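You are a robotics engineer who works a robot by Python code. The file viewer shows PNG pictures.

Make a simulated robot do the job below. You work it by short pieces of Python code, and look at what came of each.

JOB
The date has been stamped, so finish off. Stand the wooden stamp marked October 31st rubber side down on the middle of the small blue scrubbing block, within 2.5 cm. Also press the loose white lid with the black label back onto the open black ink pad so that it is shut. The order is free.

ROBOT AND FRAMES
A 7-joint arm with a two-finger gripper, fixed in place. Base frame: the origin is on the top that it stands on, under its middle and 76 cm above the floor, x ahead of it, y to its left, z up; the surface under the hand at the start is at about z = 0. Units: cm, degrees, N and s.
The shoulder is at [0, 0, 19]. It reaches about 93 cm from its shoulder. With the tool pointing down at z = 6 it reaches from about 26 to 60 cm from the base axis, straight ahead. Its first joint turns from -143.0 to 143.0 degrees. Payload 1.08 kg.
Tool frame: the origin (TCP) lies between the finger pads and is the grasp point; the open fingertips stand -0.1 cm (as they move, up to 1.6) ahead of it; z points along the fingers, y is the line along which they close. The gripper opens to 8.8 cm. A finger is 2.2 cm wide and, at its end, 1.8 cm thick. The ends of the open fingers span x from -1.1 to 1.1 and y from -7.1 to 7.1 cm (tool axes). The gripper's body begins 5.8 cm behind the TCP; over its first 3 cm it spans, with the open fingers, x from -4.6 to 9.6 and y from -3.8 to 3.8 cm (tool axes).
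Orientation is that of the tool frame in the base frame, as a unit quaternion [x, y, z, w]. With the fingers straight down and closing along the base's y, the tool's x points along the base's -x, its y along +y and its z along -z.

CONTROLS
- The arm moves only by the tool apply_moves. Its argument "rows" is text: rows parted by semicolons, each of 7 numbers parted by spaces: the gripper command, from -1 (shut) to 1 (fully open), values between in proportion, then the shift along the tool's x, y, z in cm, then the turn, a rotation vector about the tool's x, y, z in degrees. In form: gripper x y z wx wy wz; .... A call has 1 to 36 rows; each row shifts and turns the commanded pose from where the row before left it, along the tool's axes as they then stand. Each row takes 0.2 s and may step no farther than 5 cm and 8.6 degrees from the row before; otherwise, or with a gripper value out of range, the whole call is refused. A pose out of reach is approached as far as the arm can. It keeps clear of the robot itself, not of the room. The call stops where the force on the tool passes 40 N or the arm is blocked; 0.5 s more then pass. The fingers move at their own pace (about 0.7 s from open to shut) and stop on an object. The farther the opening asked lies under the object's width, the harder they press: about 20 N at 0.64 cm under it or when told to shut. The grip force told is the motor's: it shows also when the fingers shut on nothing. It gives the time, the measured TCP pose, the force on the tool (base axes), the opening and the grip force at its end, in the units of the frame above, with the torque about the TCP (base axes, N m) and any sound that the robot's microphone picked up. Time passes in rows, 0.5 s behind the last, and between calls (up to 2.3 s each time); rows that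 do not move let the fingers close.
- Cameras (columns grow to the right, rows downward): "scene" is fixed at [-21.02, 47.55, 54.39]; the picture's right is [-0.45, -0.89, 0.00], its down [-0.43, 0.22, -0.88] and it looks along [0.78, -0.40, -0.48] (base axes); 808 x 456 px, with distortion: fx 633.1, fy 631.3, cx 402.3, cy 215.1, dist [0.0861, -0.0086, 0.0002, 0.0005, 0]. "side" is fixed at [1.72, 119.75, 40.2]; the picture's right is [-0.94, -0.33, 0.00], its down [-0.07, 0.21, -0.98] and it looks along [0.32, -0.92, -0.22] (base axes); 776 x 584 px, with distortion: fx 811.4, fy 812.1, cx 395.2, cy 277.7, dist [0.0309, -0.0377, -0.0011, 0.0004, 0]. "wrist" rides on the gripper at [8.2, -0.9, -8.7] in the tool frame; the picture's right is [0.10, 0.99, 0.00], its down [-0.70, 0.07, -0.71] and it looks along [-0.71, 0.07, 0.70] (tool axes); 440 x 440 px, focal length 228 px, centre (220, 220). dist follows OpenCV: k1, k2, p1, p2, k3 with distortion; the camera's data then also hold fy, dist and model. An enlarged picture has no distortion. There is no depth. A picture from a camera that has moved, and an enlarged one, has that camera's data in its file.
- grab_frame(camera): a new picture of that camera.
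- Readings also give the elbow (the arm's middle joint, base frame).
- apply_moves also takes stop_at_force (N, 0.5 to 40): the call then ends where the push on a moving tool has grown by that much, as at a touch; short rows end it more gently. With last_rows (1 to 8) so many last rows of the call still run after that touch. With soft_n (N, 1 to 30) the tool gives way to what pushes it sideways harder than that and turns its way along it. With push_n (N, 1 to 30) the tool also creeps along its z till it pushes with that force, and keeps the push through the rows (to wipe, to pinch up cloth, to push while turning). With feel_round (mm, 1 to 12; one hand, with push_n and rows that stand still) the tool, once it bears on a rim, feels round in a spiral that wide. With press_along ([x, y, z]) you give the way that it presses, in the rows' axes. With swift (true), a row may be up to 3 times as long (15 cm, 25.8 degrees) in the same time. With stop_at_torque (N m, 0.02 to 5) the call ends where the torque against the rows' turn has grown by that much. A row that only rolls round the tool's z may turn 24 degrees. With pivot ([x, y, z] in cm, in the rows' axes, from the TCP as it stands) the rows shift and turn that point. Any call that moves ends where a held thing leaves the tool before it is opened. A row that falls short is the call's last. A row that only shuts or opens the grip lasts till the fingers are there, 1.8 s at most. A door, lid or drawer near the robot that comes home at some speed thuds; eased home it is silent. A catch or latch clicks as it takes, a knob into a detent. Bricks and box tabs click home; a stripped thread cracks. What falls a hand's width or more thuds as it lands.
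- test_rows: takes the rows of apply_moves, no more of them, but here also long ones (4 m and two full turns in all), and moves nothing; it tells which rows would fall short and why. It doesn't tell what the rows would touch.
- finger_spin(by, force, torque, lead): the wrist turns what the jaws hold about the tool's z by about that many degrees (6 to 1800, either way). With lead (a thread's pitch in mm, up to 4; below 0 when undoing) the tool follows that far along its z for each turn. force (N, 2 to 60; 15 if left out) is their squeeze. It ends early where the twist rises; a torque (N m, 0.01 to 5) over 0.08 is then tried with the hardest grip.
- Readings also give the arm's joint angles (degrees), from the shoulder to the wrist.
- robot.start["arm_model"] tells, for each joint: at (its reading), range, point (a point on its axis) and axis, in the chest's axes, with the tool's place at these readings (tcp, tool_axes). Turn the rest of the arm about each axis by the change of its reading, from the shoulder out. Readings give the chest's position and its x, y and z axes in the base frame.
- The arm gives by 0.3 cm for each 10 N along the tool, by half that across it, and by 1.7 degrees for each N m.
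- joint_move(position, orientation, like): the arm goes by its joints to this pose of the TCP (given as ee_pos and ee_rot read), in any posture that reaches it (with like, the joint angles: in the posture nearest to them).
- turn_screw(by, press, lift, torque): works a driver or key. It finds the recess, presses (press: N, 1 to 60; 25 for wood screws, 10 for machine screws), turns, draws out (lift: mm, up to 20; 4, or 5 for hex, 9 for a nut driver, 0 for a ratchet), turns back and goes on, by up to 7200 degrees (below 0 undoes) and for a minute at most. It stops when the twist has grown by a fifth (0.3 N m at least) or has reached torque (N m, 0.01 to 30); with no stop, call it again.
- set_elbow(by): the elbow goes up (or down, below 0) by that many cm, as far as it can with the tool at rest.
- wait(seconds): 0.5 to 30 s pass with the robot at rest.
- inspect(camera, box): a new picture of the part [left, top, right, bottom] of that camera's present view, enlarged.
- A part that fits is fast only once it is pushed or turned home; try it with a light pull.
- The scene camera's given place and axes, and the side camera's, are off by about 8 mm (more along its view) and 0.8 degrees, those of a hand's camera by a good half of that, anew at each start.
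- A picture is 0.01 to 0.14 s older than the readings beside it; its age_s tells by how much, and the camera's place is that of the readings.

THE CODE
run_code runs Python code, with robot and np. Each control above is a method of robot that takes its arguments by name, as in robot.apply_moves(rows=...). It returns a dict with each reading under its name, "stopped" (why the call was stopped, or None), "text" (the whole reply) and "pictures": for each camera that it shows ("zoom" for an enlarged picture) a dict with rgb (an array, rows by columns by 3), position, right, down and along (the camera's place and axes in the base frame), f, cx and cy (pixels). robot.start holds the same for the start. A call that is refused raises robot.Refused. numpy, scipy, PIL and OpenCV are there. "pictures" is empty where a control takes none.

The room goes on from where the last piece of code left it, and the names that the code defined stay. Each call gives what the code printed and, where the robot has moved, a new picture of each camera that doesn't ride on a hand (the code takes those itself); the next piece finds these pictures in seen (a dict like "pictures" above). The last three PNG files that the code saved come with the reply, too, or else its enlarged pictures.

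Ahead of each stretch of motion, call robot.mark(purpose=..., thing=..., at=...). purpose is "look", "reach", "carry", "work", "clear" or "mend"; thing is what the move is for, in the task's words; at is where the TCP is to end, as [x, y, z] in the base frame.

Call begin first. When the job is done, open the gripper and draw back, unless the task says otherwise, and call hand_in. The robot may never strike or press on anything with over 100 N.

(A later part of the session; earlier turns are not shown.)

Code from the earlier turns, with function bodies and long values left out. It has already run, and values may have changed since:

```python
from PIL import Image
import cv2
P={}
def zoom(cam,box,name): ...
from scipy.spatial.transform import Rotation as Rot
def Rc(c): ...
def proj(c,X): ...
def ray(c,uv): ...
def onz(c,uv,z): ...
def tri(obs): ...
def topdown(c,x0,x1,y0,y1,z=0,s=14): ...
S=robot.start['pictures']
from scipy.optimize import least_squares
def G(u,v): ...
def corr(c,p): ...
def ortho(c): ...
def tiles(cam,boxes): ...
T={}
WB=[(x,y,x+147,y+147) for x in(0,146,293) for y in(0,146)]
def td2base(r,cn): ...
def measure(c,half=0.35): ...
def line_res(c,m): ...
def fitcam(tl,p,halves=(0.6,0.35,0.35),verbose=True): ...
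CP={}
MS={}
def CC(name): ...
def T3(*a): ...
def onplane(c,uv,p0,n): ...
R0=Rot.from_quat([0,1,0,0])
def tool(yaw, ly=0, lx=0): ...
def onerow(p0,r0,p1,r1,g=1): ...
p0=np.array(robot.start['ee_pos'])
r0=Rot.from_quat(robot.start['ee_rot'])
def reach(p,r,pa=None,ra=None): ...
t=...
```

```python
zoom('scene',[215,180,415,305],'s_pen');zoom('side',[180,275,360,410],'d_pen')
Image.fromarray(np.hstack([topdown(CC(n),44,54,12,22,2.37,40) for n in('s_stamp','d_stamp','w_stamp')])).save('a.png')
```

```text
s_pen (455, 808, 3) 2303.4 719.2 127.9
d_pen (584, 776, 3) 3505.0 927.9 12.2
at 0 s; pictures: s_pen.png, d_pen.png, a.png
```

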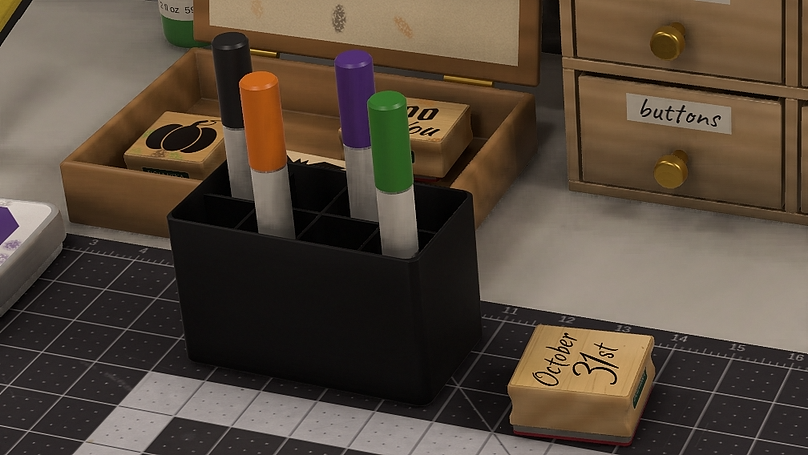

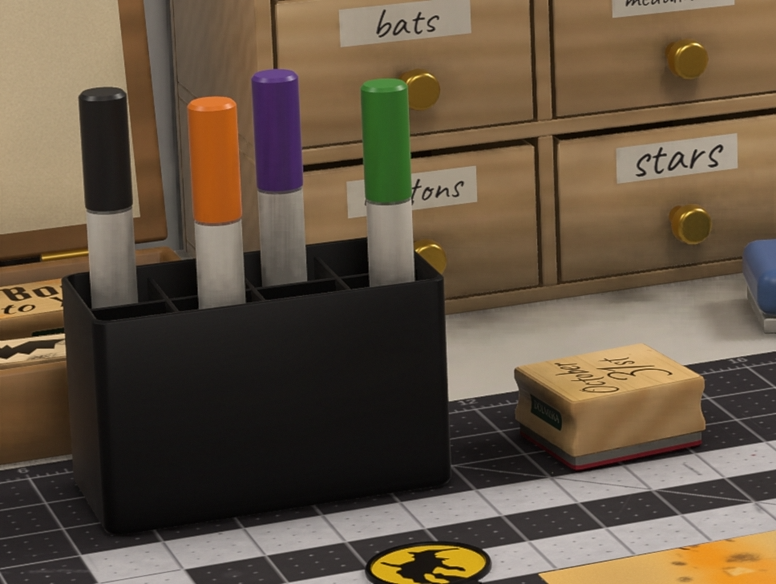

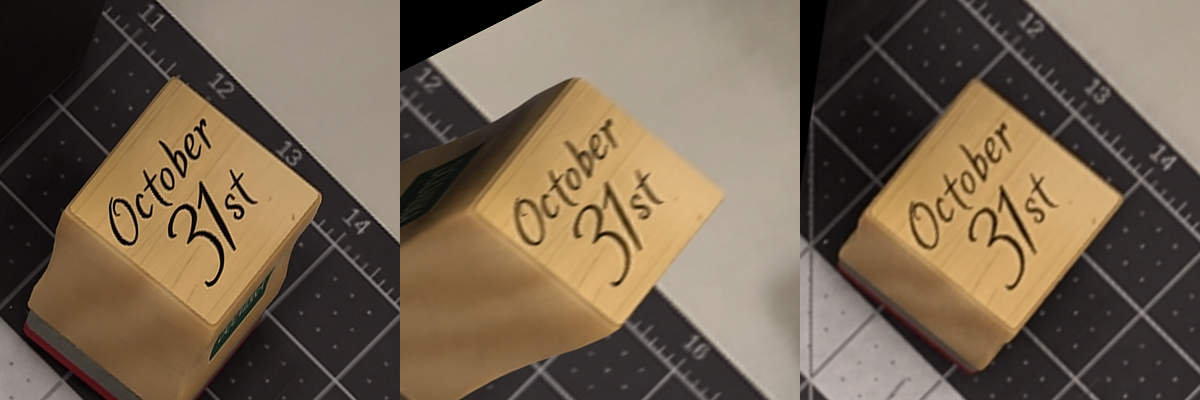

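```python
g=T3('s_pen',(387,98),'d_pen',(384,84));T3('s_pen',(353,57),'d_pen',(275,73));T3('s_pen',(259,77),'d_pen',(211,101))
h1=T3('s_pen',(416,260),'d_pen',(443,278));h2=T3('s_pen',(472,192),'d_pen',(385,238))
sc=np.array([48.9,17.2]);n=np.array([np.cos(np.radians(50)),np.sin(np.radians(50))]);m=np.array([-n[1],n[0]])
for q in(g,h1,h2): print((q[:2]-sc)@n,(q[:2]-sc)@m)
from scipy.spatial.transform import Slerp
from scipy.special import comb
cur={'p':p0.copy(),'r':r0,'g':1.0}
def gcmd(gap): return float(np.clip(gap/4.4-1,-1,1))
def bez(pts,s):
    n=len(pts)-1;return sum(comb(n,i)*(s**i*(1-s)**(n-i))[:,None]*np.array(p,float) for i,p in enumerate(pts))
def plan(p1,r1=None,g1=None,via=(),vmax=3.6,wmax=7.5,rspan=(0,1),gspan=(0,1),nmin=3,frm=None):
    frm=frm or cur
    r1=frm['r'] if r1 is None else r1; g1=frm['g'] if g1 is None else g1
    sl=Slerp([0,1],Rot.concatenate([frm['r'],r1]))
    ease=lambda t:0.5-0.5*np.cos(np.pi*np.clip(t,0,1))
    for n in range(nmin,60):
        t=np.linspace(0,1,n+1);ps=bez([frm['p'],*via,p1],ease(t))
        rs=sl(ease((t-rspan[0])/(rspan[1]-rspan[0])))
        if np.linalg.norm(np.diff(ps,axis=0),axis=1).max()<=vmax and np.degrees((rs[:-1].inv()*rs[1:]).magnitude()).max()<=wmax: break
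    gs=np.where(t>=gspan[0],g1,frm['g'])
    return [dict(p=ps[i],r=rs[i],g=float(gs[i])) for i in range(1,n+1)]
def rows(path,frm=None):
    a=frm or cur;out=[]
    for b in path: out.append(onerow(a['p'],a['r'],b['p'],b['r'],b['g']));a=b
    return '; '.join(out)
LOG=[]
def go(path,**kw):
    global cur,last
    last=robot.apply_moves(rows=rows(path),**kw);LOG.append(last);print(last['text'])
    mp=np.array(last['ee_pos']);mr=Rot.from_quat(last['ee_rot'])
    print('aim',path[-1]['p'],'err',mp-path[-1]['p'],np.degrees((mr*path[-1]['r'].inv()).as_rotvec()))
    cur=dict(path[-1]) if not last['stopped'] else dict(p=mp,r=mr,g=path[-1]['g'])
    return last
path=plan([49.1,17.35,8.0],tool(50),gcmd(6.6),via=[[43,21,24],[49.1,17.35,17]],rspan=(0,.75),gspan=(.2,1))
for q in path: print(q['p'],q['g'])
print(robot.test_rows(rows=rows(path))['text'])
```

```text
[53.88 22.5  13.08] [0.01 0.01]
[57.78 22.45 13.12] [0.01 0.01]
[57.88 26.23 13.11] [0.01 0.01]
[52.05 22.53  6.89] [0.01 0.01]
[56.23 18.5   6.69] [0.02 0.02]
7.259630535765013 -0.41186427800640785
6.1072797294999015 1.016751101936478
5.710892185951813 -4.776872942977278
[37.32 33.33 26.26] 1.0
[37.98 31.97 25.97] 1.0
[39.03 29.94 25.42] 0.4999999999999998
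[40.41 27.51 24.55] 0.4999999999999998
[42.02 25.01 23.3 ] 0.4999999999999998
[43.7  22.7  21.66] 0.4999999999999998
[45.31 20.78 19.67] 0.4999999999999998
[46.7  19.33 17.43] 0.4999999999999998
[47.78 18.35 15.1 ] 0.4999999999999998
[48.49 17.77 12.85] 0.4999999999999998
[48.89 17.49 10.87] 0.4999999999999998
[49.06 17.38  9.32] 0.4999999999999998
[49.1  17.35  8.34] 0.4999999999999998
[49.1  17.35  8.  ] 0.4999999999999998
every row is in reach
at 0 s; pictures: scene, side
```

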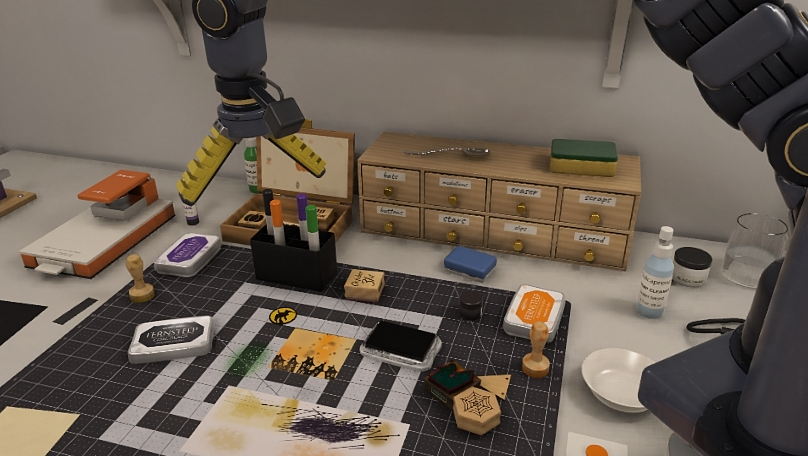

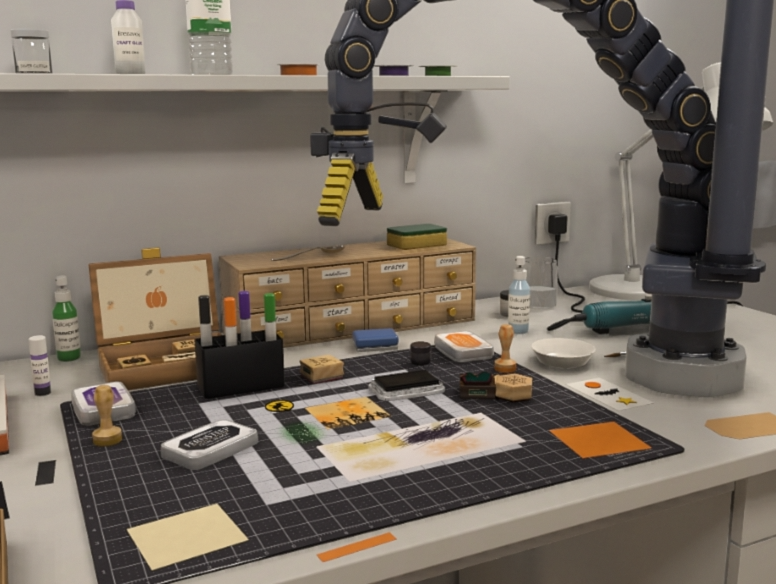

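```python
robot.mark(purpose='reach',thing='wooden stamp marked October 31st',at=[49.1,17.35,7.0])
path=plan([49.1,17.35,7.0],tool(50),gcmd(6.2),via=[[43,21,24],[49.1,17.35,16]],rspan=(0,.75),gspan=(.2,1),vmax=4,wmax=8)
go(path)
POSE={'w0':(p0,r0)}
def wristcal(name,p=None):
    T[name]=tiles('wrist',WB);POSE[name]=(np.array(last['ee_pos']),Rot.from_quat(last['ee_rot']))
    P[name]=robot.grab_frame(camera='wrist')['pictures']['wrist']
    Image.fromarray(P[name]['rgb']).resize((880,880),Image.LANCZOS).save('w.png')
wristcal('w1')
def zat(cam,X,half,name):
    u,v=proj(S[cam],X);H,W=S[cam]['rgb'].shape[:2];hh=half*H/W
    return zoom(cam,[int(u-half),int(v-hh),int(u+half),int(v+hh)],name)
zat('scene',[49,17.3,8],115,'s_g1');zat('side',[49,17.3,8],90,'d_g1')
```

```text
time_s: 3.0
ee_pos: [49.08, 17.31, 6.87]
ee_rot: [-0.424, 0.906, 0.0, -0.002]
ft_force: [-0.5, 0.2, -0.4]
wrist_torque: [0.01, -0.01, 0.0]
finger_gap: 6.36
grasp_force: 3.0
joint angles: [-27.9, 23.0, 6.8, 13.9, -6.0, 18.5, -31.6]
elbow: [35.82, 12.75, 40.24]
joints allow a turn about the tool's z of: [220.0, -140.0]
chest position: [-0.03, 0.02, 27.46]
chest axes: [[1.0, 0.0, 0.0], [0.0, 1.0, 0.0], [0.0, 0.0, 1.0]]
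aim [49.1  17.35  7.  ] err [-0.02 -0.04 -0.13] [-0.1   0.21  0.16]
s_g1 (455, 808, 3) 2215.3 519.6 119.5
d_g1 (584, 776, 3) 3485.7 710.7 88.7
at 3 s; pictures: scene, side, w.png, s_g1.png, d_g1.png
```

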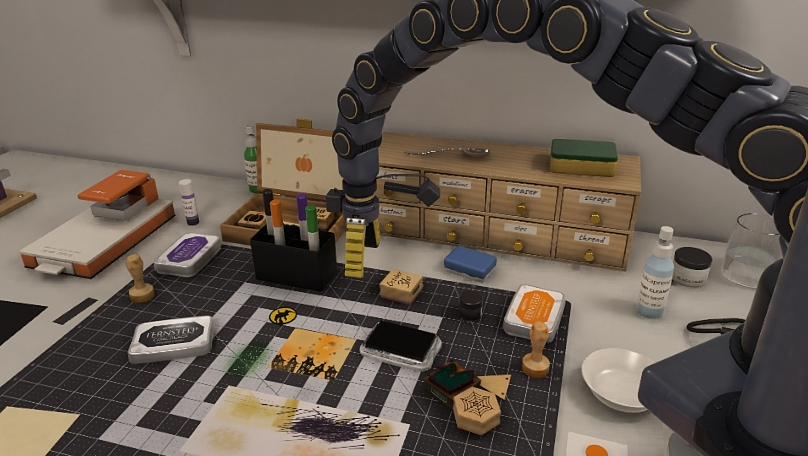

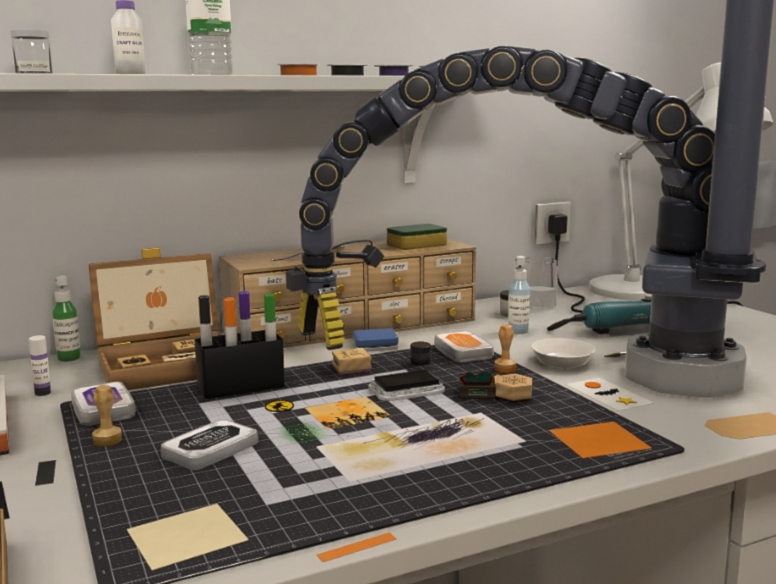

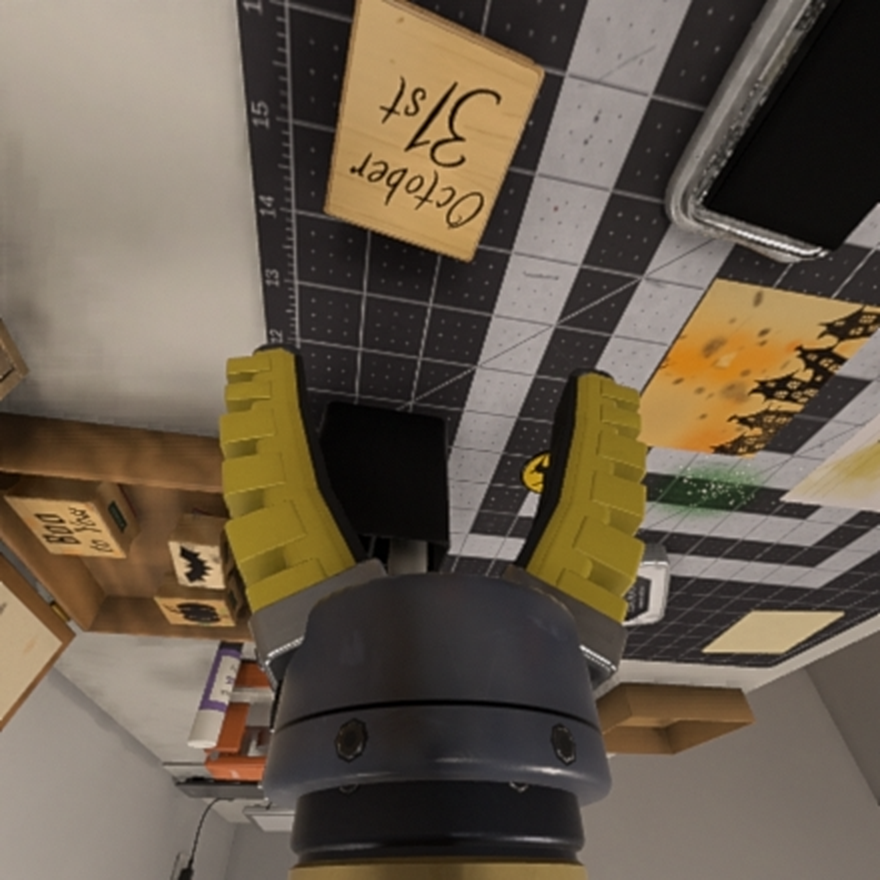

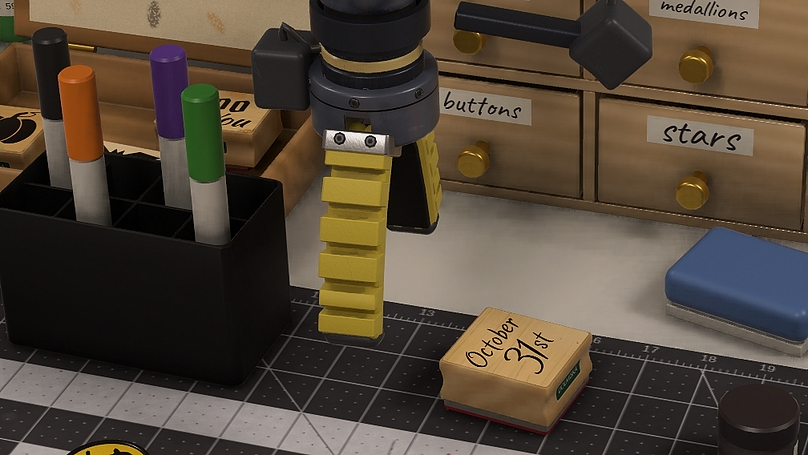

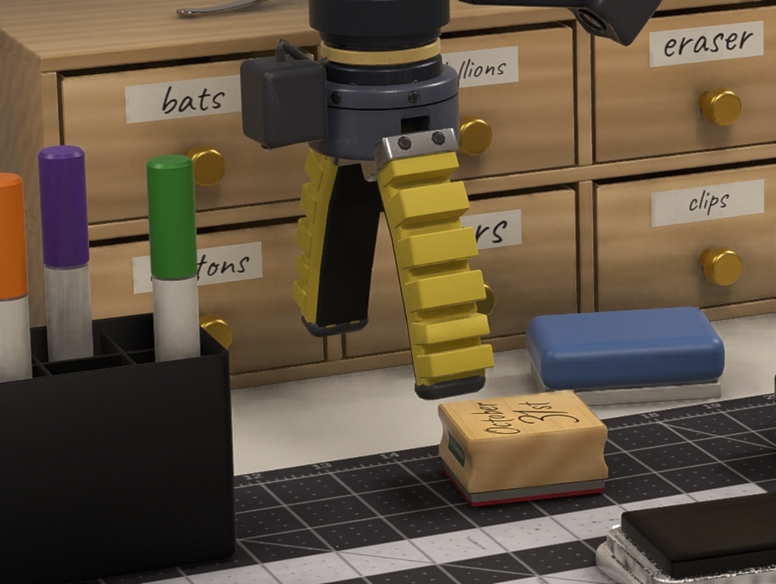

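```python
st=np.array([T3('s_g1',a,'d_g1',b) for a,b in [((488,306),(438,401)),((439,359),(471,438)),((546,390),(606,426)),((592,334),(569,391))]])
print(st.mean(0))
# wrist calibration at this pose: carry over the mount correction
def carry(pw,frm,to):
    Rr=(POSE[to][1]*POSE[frm][1].inv());base=np.array([-0.2,-0.2,-0.3])
    return np.r_[Rr.apply(pw[:3]-base)+base,Rr.apply(pw[3:])]
pi=carry(CP['w0'],'w0','w1');print(pi)
CP['w1'],MS['w1']=fitcam(T['w1'],pi)
for k in('scene','side'):
    d=np.abs(cv2.GaussianBlur(seen[k]['rgb'],(5,5),0).astype(int)-cv2.GaussianBlur(S[k]['rgb'],(5,5),0)).max(2)
    Image.fromarray(np.clip(d*4,0,255).astype(np.uint8)).save(k+'_diff.png')
b1=T3('s_g1',(339,138),'d_g1',(404,142));b2=T3('s_g1',(370,141),'d_g1',(438,139))
print((b1+b2)/2, POSE['w1'][1].inv().apply((b1+b2)/2-POSE['w1'][0]))
```

```text
[49.33 12.32  2.42] [0.04 0.04]
[46.58 15.93  2.54] [0.02 0.02]
[42.83 13.06  2.42] [0.02 0.02]
[45.61  9.42  2.28] [0.04 0.04]
[46.09 12.68  2.42]
[-0.33 -0.42  0.27  0.4   0.35 -0.11]
[-0.52 -0.07  0.42  0.4   0.17 -0.2 ] 116 med abs px 0.06821494232171199 90% 0.22907285865205873
[47.1  19.49 13.46] [0.01 0.01]
[46.35 18.56 13.42] [0.01 0.01]
[46.73 19.02 13.44] [ 0.22  2.92 -6.56]
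at 3 s; pictures: scene_diff.png, side_diff.png
```

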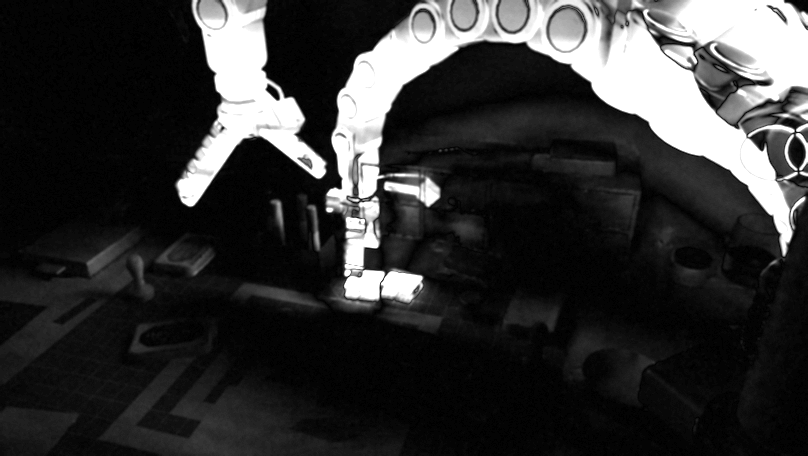

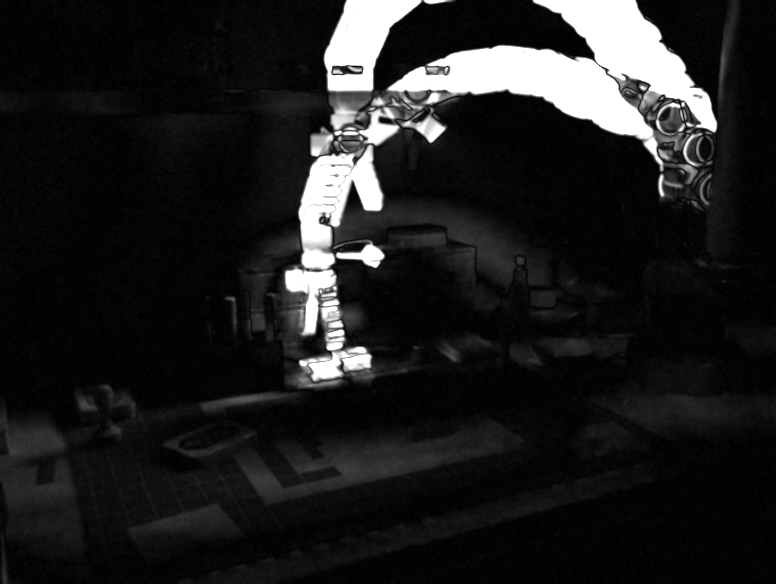

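```python
np.set_printoptions(precision=3,suppress=True)
BOLT={'w0':np.array([36.895,36.21,33.025]),'w1':(b1+b2)/2}
MC=np.array([45,22,0.])
def m2b_(x,X): return Rot.from_euler('z',x[3],degrees=True).apply((np.asarray(X,float)-MC)*(1+x[4]/100))+MC+x[:3]
def handeye(names):
    def f(x):
        out=[];Rz=Rot.from_euler('z',x[3],degrees=True)
        for k in names:
            c=T[k][0];cm=corr(c,CP[k]);p,r=POSE[k]
            out+=list((m2b_(x,cm['position'])-(c['position']+r.apply(x[5:8])))/0.04)
            Ra=Rz*Rot.from_rotvec(np.radians(CP[k][3:]));Rb=Rot.from_rotvec(r.apply(np.radians(x[8:11])))
            out+=list(np.degrees((Ra*Rb.inv()).as_rotvec())/0.1)
            if k in BOLT: out+=list((m2b_(x,BOLT[k])-(p+r.apply([0,x[11],x[12]])))/0.05)
        out+=list(x[5:8]/0.3)+list(x[8:11]/0.4)+[(x[2]-0.27)/0.1,(x[4]-0.79)/1]
        out.append((m2b_(x,[35.9,33.56,28])[1]-33.81)/0.08)
        return np.array(out)
    r=least_squares(f,np.zeros(13));print(r.x);print(r.fun);return r.x
HX=handeye(['w0','w1'])
def m2b(X): return m2b_(HX,X)
def cam2b(c):
    d=dict(c);Rz=Rot.from_euler('z',HX[3],degrees=True);d['position']=m2b(c['position'])
    for k in('right','down','along'): d[k]=Rz.apply(c[k])
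    return d
print('stamp',m2b(st.mean(0)))
z=zoom('wrist',[100,130,340,330],'w_f1');c=cam2b(corr(ortho(z),CP['w1']))
def toolview(c,pose,x=1.1,s=45):
    ys=np.arange(-7,7,1/s);zs=np.arange(-6,3,1/s);Z,Y=np.meshgrid(zs,ys,indexing='ij')
    X=pose[1].apply(np.stack([np.full_like(Z,x),Y,Z],-1).reshape(-1,3)).reshape(*Z.shape,3)+pose[0]
    uv=(proj(c,X)-.5).astype(np.float32);im=cv2.remap(c['rgb'],uv[...,0],uv[...,1],cv2.INTER_CUBIC)
    im=(255*(im/255.)**0.6).astype(np.uint8);im[::s]=(0,255,255);im[:,::s]=(0,255,255);im[6*s]=(255,0,0);im[:,7*s]=(255,0,0);return im
Image.fromarray(np.vstack([toolview(c,POSE['w1']),toolview(cam2b(CC('w_g')),POSE['w0'])])).save('a.png')
```

```text
[ 0.317  0.114  0.189 -0.19   0.794  0.214  0.086 -0.732 -0.444 -0.137
  0.335  2.689 -6.992]
[-0.443 -1.785  0.248  0.787  0.534  0.354  1.909 -0.716  2.684 -1.177
  1.436  0.079  0.147 -0.788 -0.563  0.116  1.264 -2.686  0.713  0.288
 -2.44  -1.111 -0.341  0.836 -0.813  0.004 -0.177]
stamp [46.385 12.72   2.625]
w_f1 (440, 440, 3) 417.6 220.0 201.7
at 3 s; pictures: w_f1.png, a.png
```

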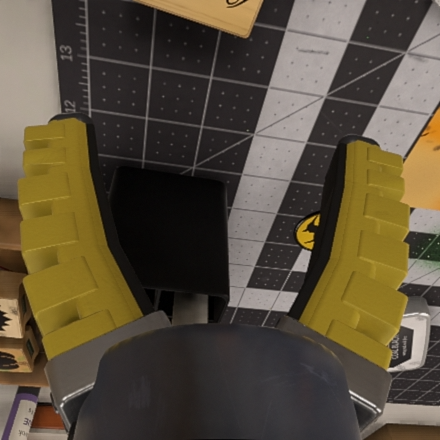

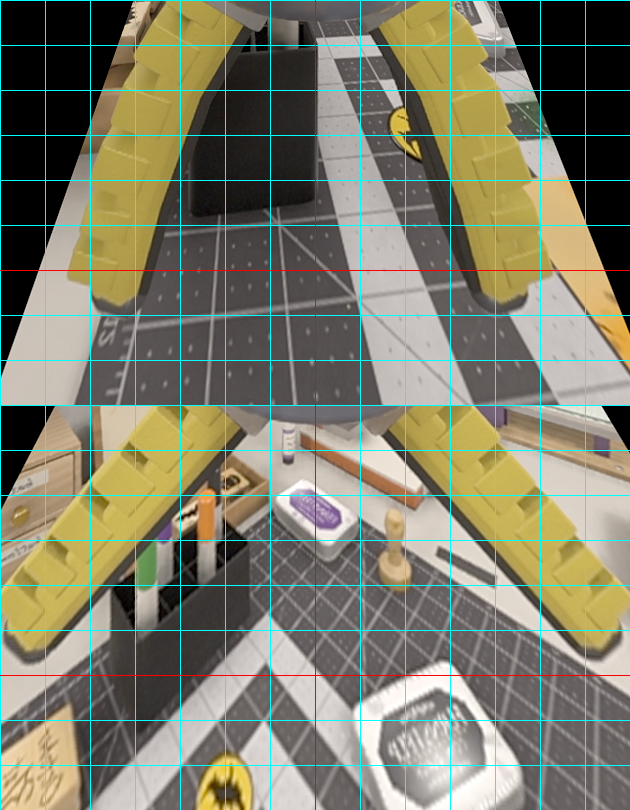

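```python
GS=np.array([46.38,12.72,2.35])
robot.mark(purpose='reach',thing='wooden stamp marked October 31st',at=list(GS))
go(plan(GS,tool(37.8),via=[[46.9,13.6,6.8],[46.38,12.72,6.0]],rspan=(0,.7),vmax=2.2))
wristcal('w2')
zat('scene',[46.4,12.7,4],80,'s_g2');zat('side',[46.4,12.7,4],65,'d_g2')
```

```text
time_s: 4.7
ee_pos: [46.48, 12.7, 2.23]
ee_rot: [-0.326, 0.945, -0.001, 0.0]
ft_force: [0.1, -0.3, 0.3]
wrist_torque: [0.02, 0.01, -0.01]
finger_gap: 6.36
grasp_force: 2.7
joint angles: [-24.1, 22.7, 8.0, 17.9, -9.3, 13.3, -21.7]
elbow: [35.97, 9.61, 38.73]
joints allow a turn about the tool's z of: [190.0, -150.0]
chest position: [-0.03, 0.02, 27.46]
chest axes: [[1.0, 0.0, 0.0], [0.0, 1.0, 0.0], [0.0, 0.0, 1.0]]
aim [46.38 12.72  2.35] err [ 0.1  -0.02 -0.12] [-0.108 -0.037  0.266]
s_g2 (455, 808, 3) 3165.9 380.5 -49.5
d_g2 (584, 776, 3) 4838.0 657.3 -103.3
at 5 s; pictures: scene, side, w.png, s_g2.png, d_g2.png
```

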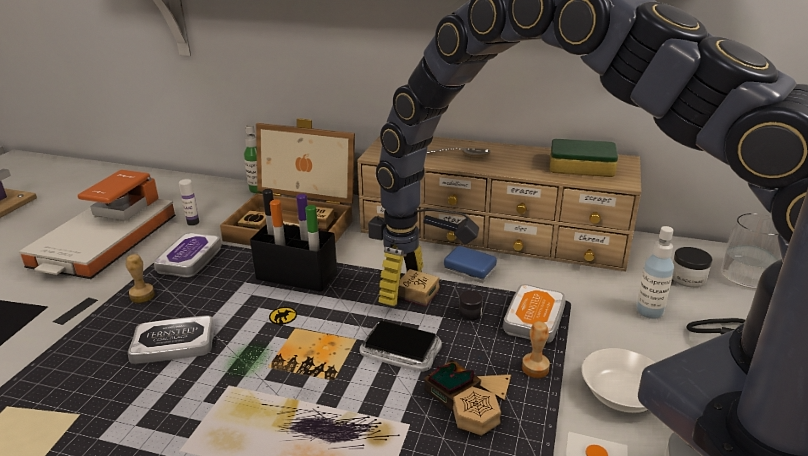

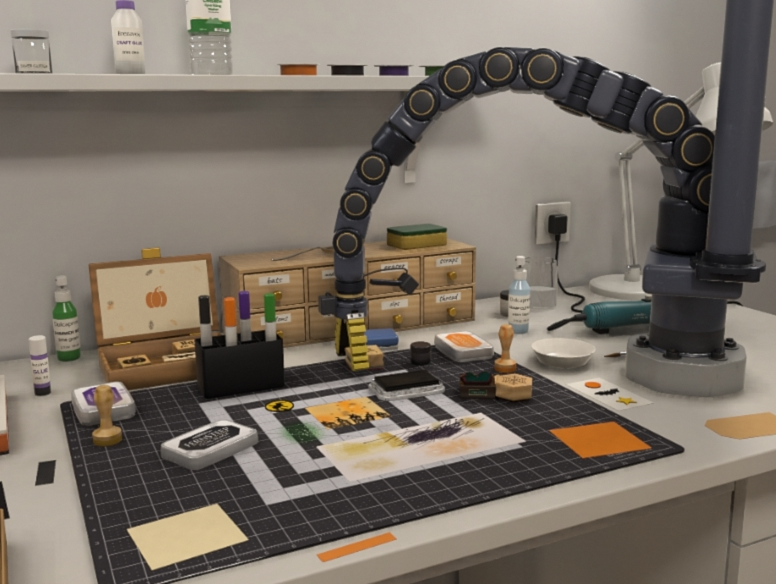

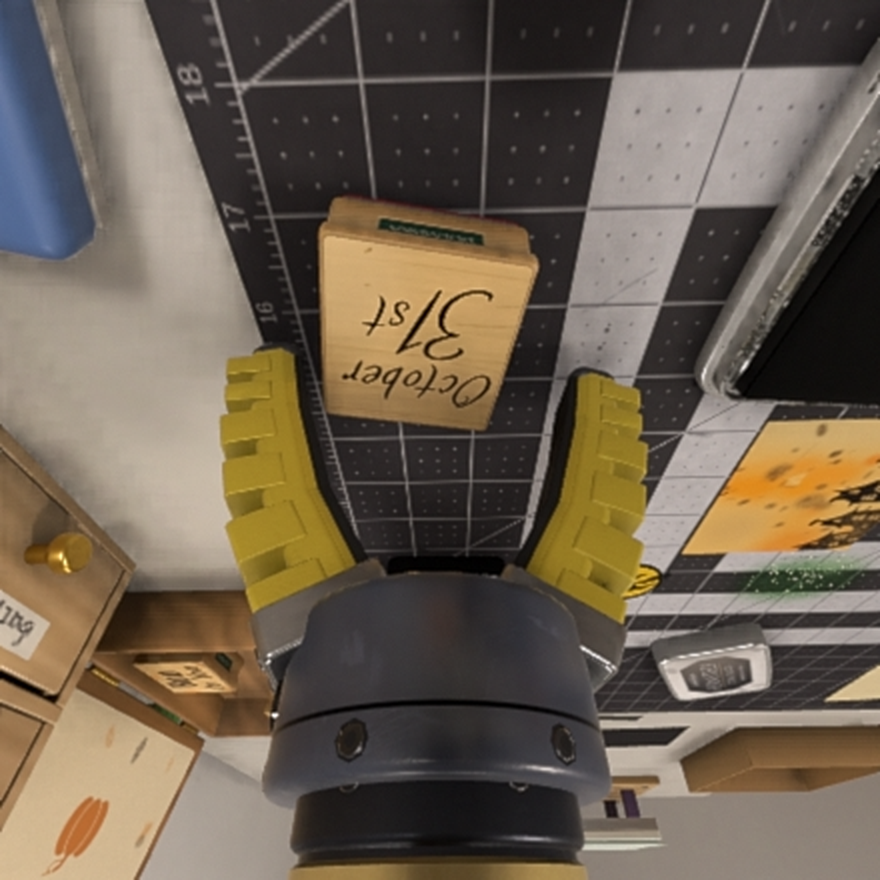

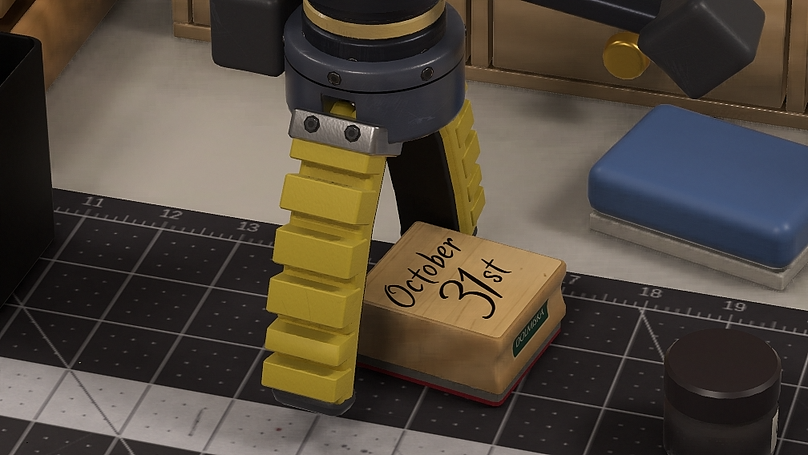

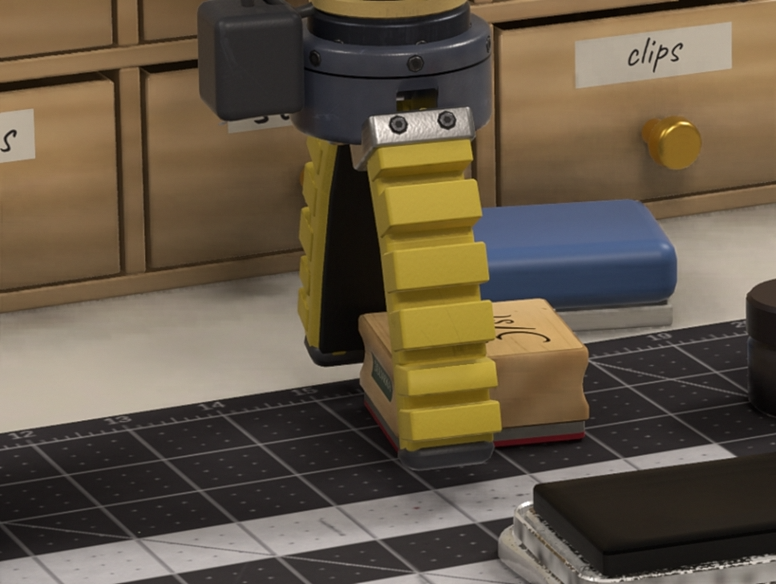

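```python
st=np.array([onz(CC('s_g2'),np.array(a)+.5,2.40) for a in [(417,220),(496,339),(567,261)]]);print(st)
c_=(st[0]+st[1])/2;print(c_,m2b(c_),np.degrees(np.arctan2(*(st[0]-st[2])[1::-1])))
CP['w2'],MS['w2']=fitcam(T['w2'],carry(CP['w1'],'w1','w2'))
cw=corr(ortho(P['w2']),CP['w2'])
sw=np.array([onz(cw,np.array(a)/2,2.40) for a in [(327,414),(487,431),(537,268),(319,234)]]);print(sw,sw.mean(0))
BOLT['w2']=(T3('s_g2',(311,124),'d_g2',(398,124))+T3('s_g2',(351,133),'d_g2',(447,120)))/2
HX=handeye(['w0','w1','w2'])
zat('scene',[46.4,12.7,4],80,'s_g2b')
print(np.abs(P['s_g2b']['rgb'].astype(int)-P['s_g2']['rgb'])[200:420,380:580].mean())
print('in tool',POSE['w2'][1].inv().apply(m2b(sw.mean(0))-POSE['w2'][0]))
```

```text
[[48.023 10.304  2.4  ]
 [41.731 11.221  2.4  ]
 [44.077  7.549  2.4  ]]
[44.877 10.762  2.4  ] [45.156 10.787  2.608] 34.92595926248958
[-0.489 -0.072  0.424  0.455  0.078 -0.27 ] 58 med abs px 0.11079228276665708 90% 0.22826479710758188
[[48.02  10.372  2.4  ]
 [45.496 13.956  2.4  ]
 [41.652 11.213  2.4  ]
 [44.16   7.602  2.4  ]] [44.832 10.786  2.4  ]
[44.827 15.223  8.901] [0.014 0.014]
[43.868 14.503  8.905] [0.001 0.001]
[ 0.379  0.094  0.191 -0.015  0.802  0.18   0.01  -0.727 -0.432 -0.163
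  0.203  2.692 -6.978]
[-0.623 -1.625  0.51   0.911  0.805  0.802  2.245 -1.64   3.065 -0.746
  1.416  0.308  0.019 -0.522 -0.115  1.571  0.935 -2.337 -0.143  0.076
 -0.494  0.146 -0.597 -0.812 -1.927  1.349 -0.739  0.6    0.034 -2.423
 -1.08  -0.407  0.509 -0.786  0.012 -0.765]
s_g2b (455, 808, 3) 3165.9 380.5 -49.5
0.7883181818181818
in tool [ 2.181 -0.72  -0.378]
at 5 s; pictures: s_g2b.png
```

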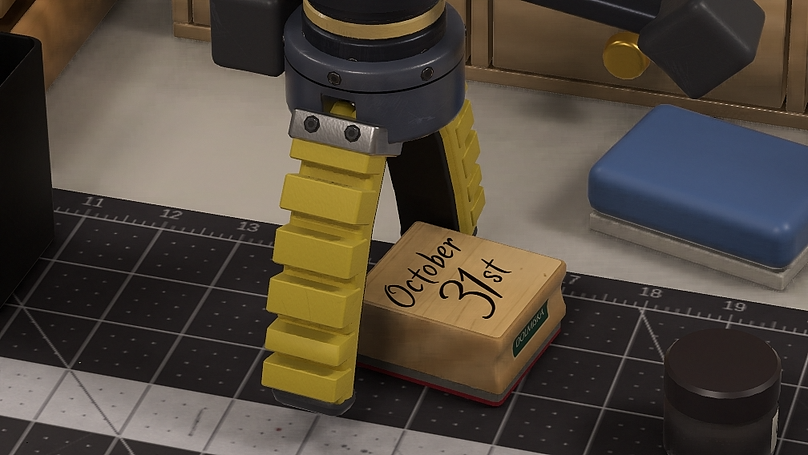

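```python
GS=np.r_[m2b([44.85,10.78,2.4])[:2]-[0.05,0],2.35];print(GS)
robot.mark(purpose='reach',thing='wooden stamp marked October 31st',at=list(GS))
go(plan(GS,tool(35.1),vmax=1.5))
wristcal('w3')
zat('scene',[46.4,12.7,4],80,'s_g3');zat('side',[46.4,12.7,4],65,'d_g3')
```

```text
[45.175 10.784  2.35 ]
time_s: 5.6
ee_pos: [45.15, 10.81, 2.25]
ee_rot: [-0.303, 0.953, 0.0, 0.001]
ft_force: [1.0, 0.3, -0.2]
wrist_torque: [-0.04, 0.05, -0.03]
finger_gap: 6.36
grasp_force: 2.8
joint angles: [-21.5, 21.8, 7.9, 19.7, -11.3, 11.8, -18.8]
elbow: [35.41, 8.08, 39.66]
joints allow a turn about the tool's z of: [190.0, -150.0]
chest position: [-0.03, 0.02, 27.46]
chest axes: [[1.0, 0.0, 0.0], [0.0, 1.0, 0.0], [0.0, 0.0, 1.0]]
aim [45.175 10.784  2.35 ] err [-0.025  0.026 -0.1  ] [ 0.035 -0.109  0.175]
s_g3 (455, 808, 3) 3165.9 380.5 -49.5
d_g3 (584, 776, 3) 4838.0 657.3 -103.3
at 6 s; pictures: scene, side, w.png, s_g3.png, d_g3.png
```

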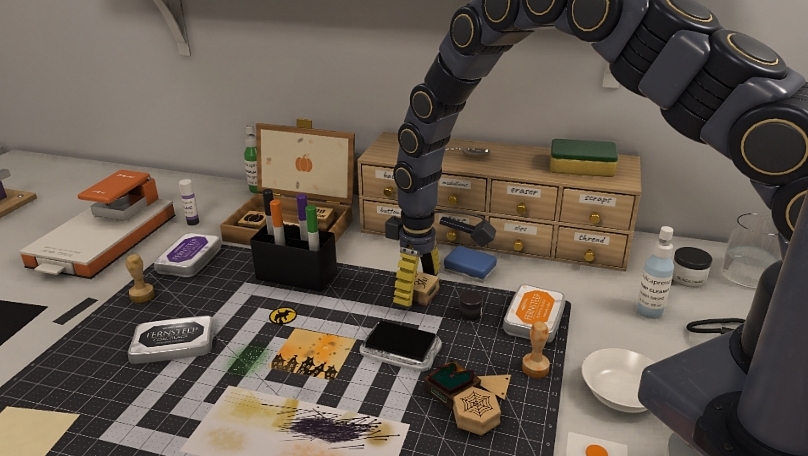

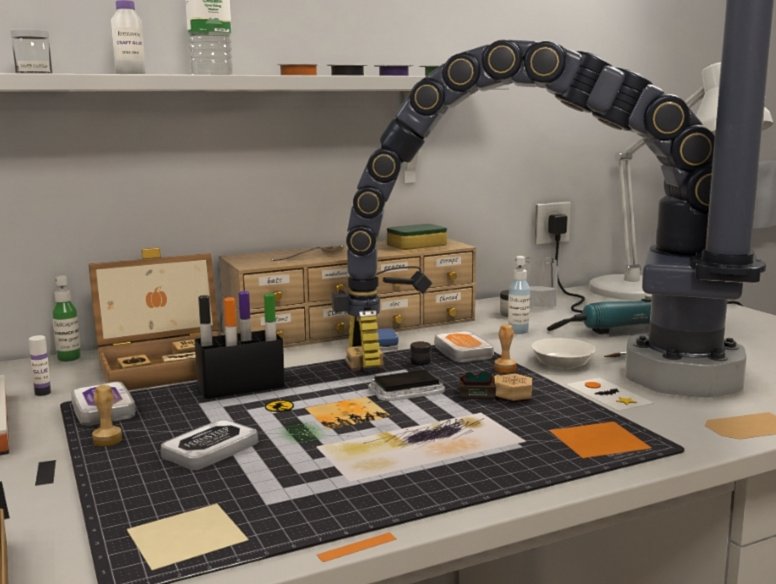

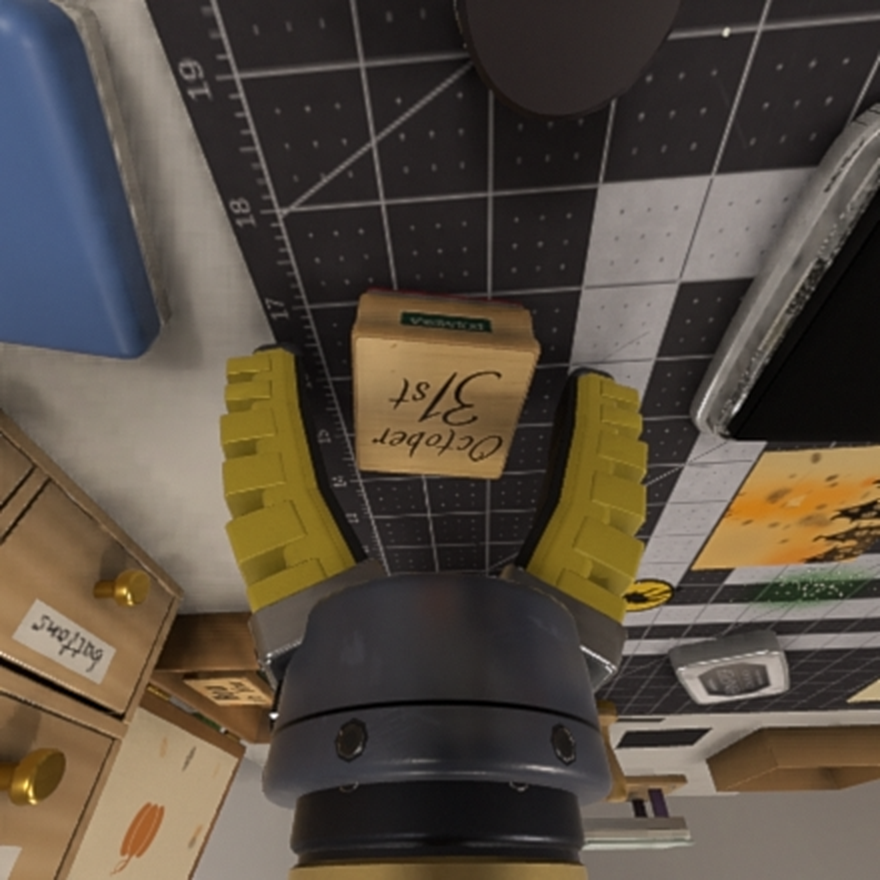

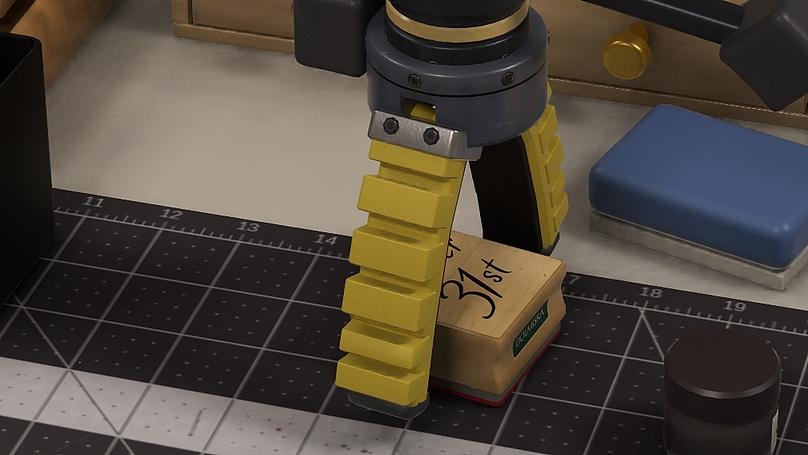

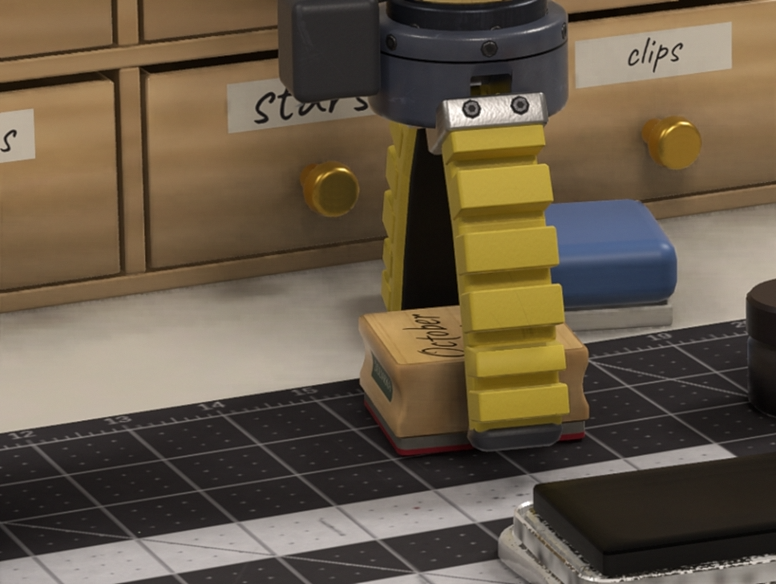

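```python
CP['w3'],MS['w3']=fitcam(T['w3'],carry(CP['w2'],'w2','w3'))
BOLT['w3']=(T3('s_g3',(390,125),'d_g3',(471,108))+T3('s_g3',(431,136),'d_g3',(519,105)))/2
print('blue top');T3('s_blue',(326,127),'d_stamp',(417,148));T3('s_blue',(468,270),'d_stamp',(665,177));T3('s_blue',(538,190),'d_stamp',(635,136))
BL=m2b([(48.66+45.34)/2,(3.98-3.25)/2,2.0]);print(BL)
robot.mark(purpose='reach',thing='wooden stamp marked October 31st',at=list(GS))
go([dict(p=cur['p'],r=cur['r'],g=gcmd(3.4))])
if 3.7<last['finger_gap']<5.2 and last['grasp_force']>8:
    tgt=[BL[0],BL[1],5.4]
    robot.mark(purpose='carry',thing='wooden stamp marked October 31st',at=tgt)
    go(plan(tgt,tool(30.5),via=[[GS[0],GS[1],8.5],[BL[0]-0.6,BL[1]+1.0,8.0]],vmax=3))
wristcal('w4')
zat('scene',BL+[0,0,2],80,'s_g4');zat('side',BL+[0,0,2],65,'d_g4')
```

```text
[-0.517 -0.09   0.465  0.458  0.141 -0.103] 54 med abs px 0.0793853114250738 90% 0.150397567485403
[43.676 13.425  8.94 ] [0. 0.]
[42.715 12.697  8.903] [0.006 0.006]
blue top
[50.593  0.114  1.956] [0.019 0.019]
[43.211  0.67   1.959] [0.033 0.033]
[45.367 -2.941  1.942] [0.006 0.006]
[47.389  0.285  2.207]
time_s: 6.8
ee_pos: [45.16, 10.8, 2.26]
ee_rot: [-0.303, 0.953, 0.0, 0.001]
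ft_force: [1.0, -0.1, 0.0]
mean force: [-0.31, 0.04, -0.1]
wrist_torque: [0.02, 0.02, 0.02]
finger_gap: 4.19
grasp_force: 20.2
joint angles: [-21.6, 21.8, 7.9, 19.7, -11.3, 11.8, -18.9]
elbow: [35.41, 8.08, 39.66]
joints allow a turn about the tool's z of: [190.0, -150.0]
chest position: [-0.03, 0.02, 27.46]
chest axes: [[1.0, 0.0, 0.0], [0.0, 1.0, 0.0], [0.0, 0.0, 1.0]]
aim [45.175 10.784  2.35 ] err [-0.015  0.016 -0.09 ] [ 0.035 -0.109  0.175]
time_s: 8.9
ee_pos: [47.51, 0.31, 5.43]
ee_rot: [-0.264, 0.964, -0.002, 0.0]
ft_force: [-0.4, -0.1, -0.7]
wrist_torque: [0.02, 0.0, 0.01]
finger_gap: 4.19
grasp_force: 20.4
joint angles: [-12.4, 20.7, 11.5, 18.8, -16.1, 14.0, -26.6]
elbow: [36.02, -0.61, 41.26]
joints allow a turn about the tool's z of: [200.0, -140.0]
chest position: [-0.03, 0.02, 27.46]
chest axes: [[1.0, 0.0, 0.0], [0.0, 1.0, 0.0], [0.0, 0.0, 1.0]]
aim [47.389  0.285  5.4  ] err [0.121 0.025 0.03 ] [-0.221 -0.06   0.131]
s_g4 (455, 808, 3) 3195.5 34.0 71.5
d_g4 (584, 776, 3) 4838.0 520.3 33.6
at 9 s; pictures: scene, side, w.png, s_g4.png, d_g4.png
```

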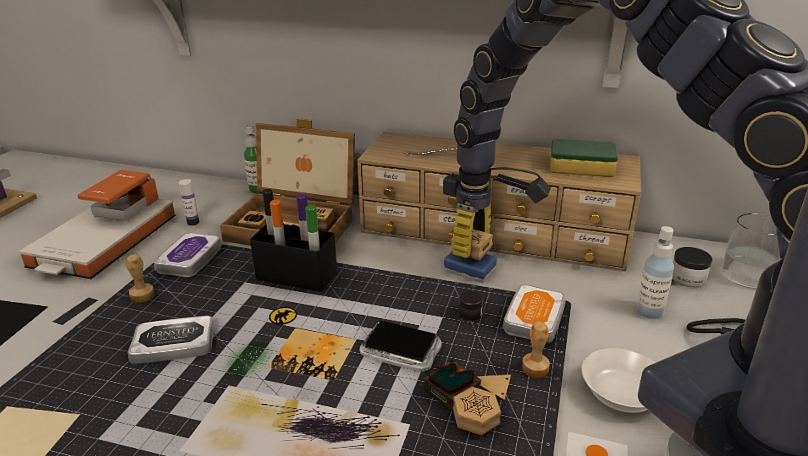

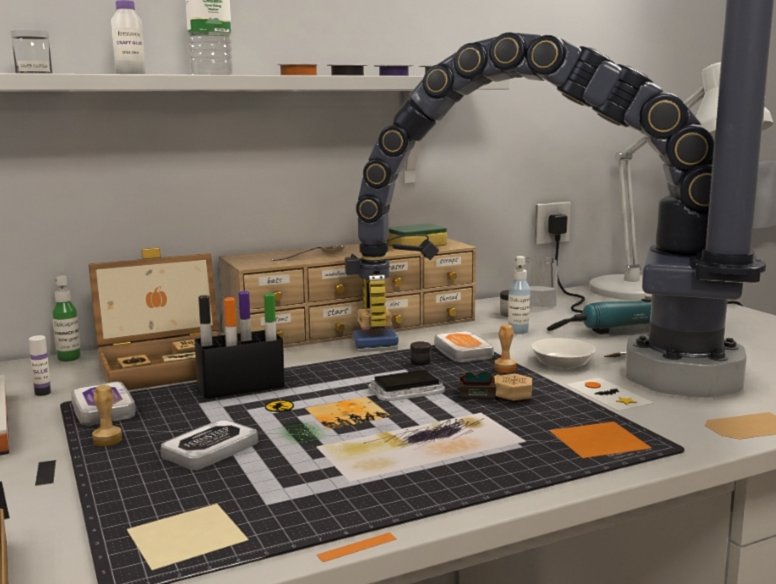

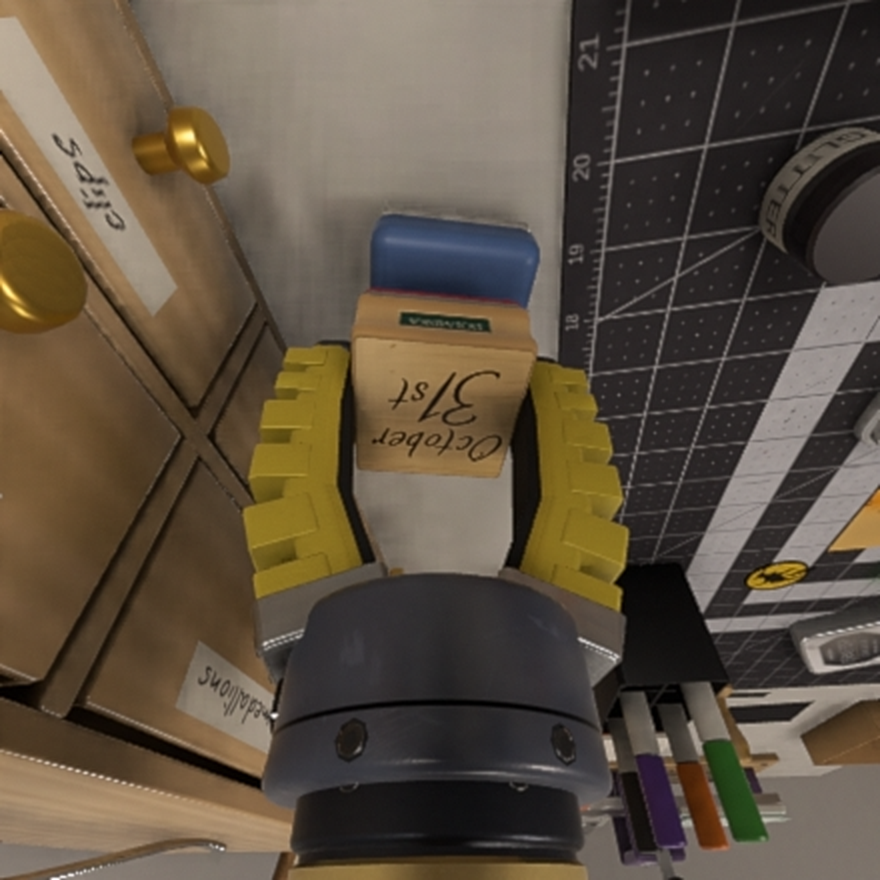

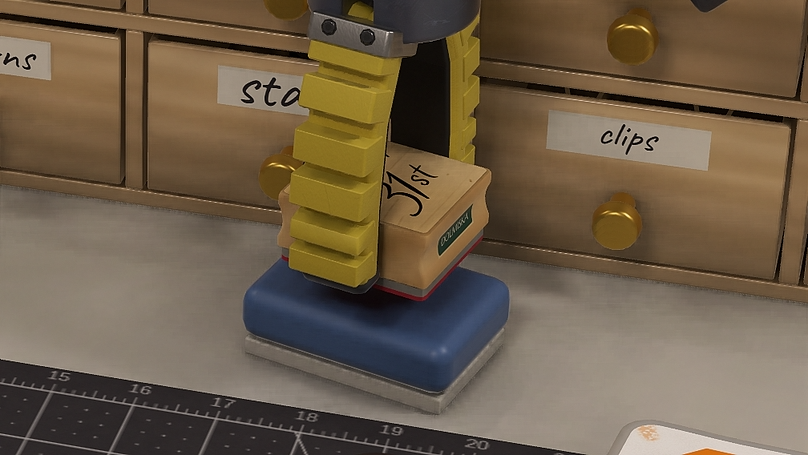

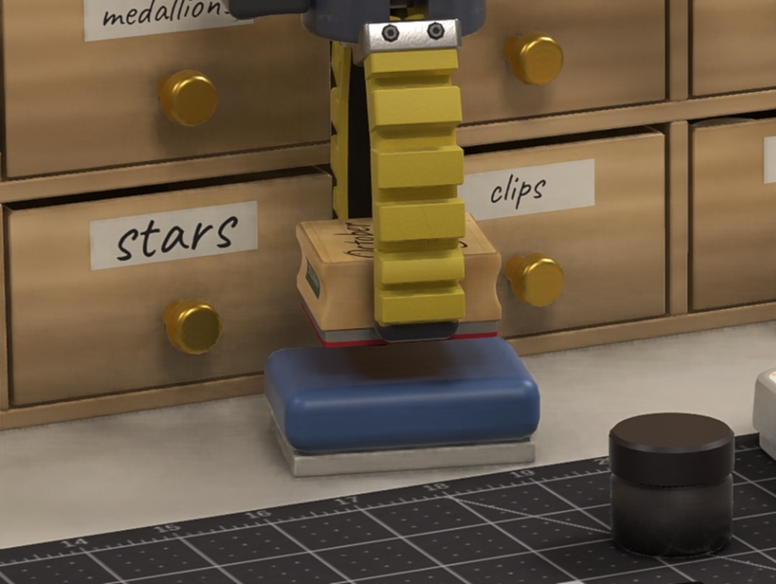

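```python
BOLT['w4']=(T3('s_g4',(329,26),'d_g4',(390,33))+T3('s_g4',(367,37),'d_g4',(435,31)))/2
CP['w4'],MS['w4']=fitcam(T['w4'],carry(CP['w3'],'w3','w4'))
T3('s_g4',(423,301),'d_g4',(498,336));T3('s_g4',(440,414),'d_g4',(535,460))
tgt=np.array([BL[0]-0.08,BL[1],4.2])
robot.mark(purpose='carry',thing='wooden stamp marked October 31st',at=list(tgt))
pa=cur['p'].copy()
go([dict(p=pa+(tgt-pa)*s,r=cur['r'],g=cur['g']) for s in(.35,.6,.78,.9,1)],stop_at_force=3)
zat('side',BL+[0,0,2],65,'d_g5')
```

```text
[46.157  3.002 11.788] [0.007 0.007]
[45.119  2.412 11.778] [0.003 0.003]
[-0.475 -0.011  0.364  0.509  0.122 -0.283] 100 med abs px 0.053260647578944484 90% 0.08958100730388904
[44.021  0.802  3.163] [0.006 0.006]
[43.034  0.682 -0.248] [0.001 0.001]
time_s: 10.6
ee_pos: [47.27, 0.25, 4.47]
ee_rot: [-0.264, 0.964, -0.001, 0.0]
ft_force: [-0.4, 0.2, 0.3]
wrist_torque: [0.05, 0.03, -0.01]
finger_gap: 4.19
grasp_force: 20.4
joint angles: [-12.7, 21.1, 11.6, 18.7, -15.7, 13.6, -26.9]
elbow: [36.12, -0.34, 40.5]
joints allow a turn about the tool's z of: [200.0, -140.0]
chest position: [-0.03, 0.02, 27.46]
chest axes: [[1.0, 0.0, 0.0], [0.0, 1.0, 0.0], [0.0, 0.0, 1.0]]
stopped in row 5: the force on the tool changed by as much as was asked; the commanded pose now lies on the row's line, as far along as the tool got
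aim [47.309  0.285  4.2  ] err [-0.039 -0.035  0.27 ] [-0.111 -0.03   0.131]
d_g5 (584, 776, 3) 4838.0 520.3 33.6
at 11 s; pictures: scene, side, d_g5.png
```

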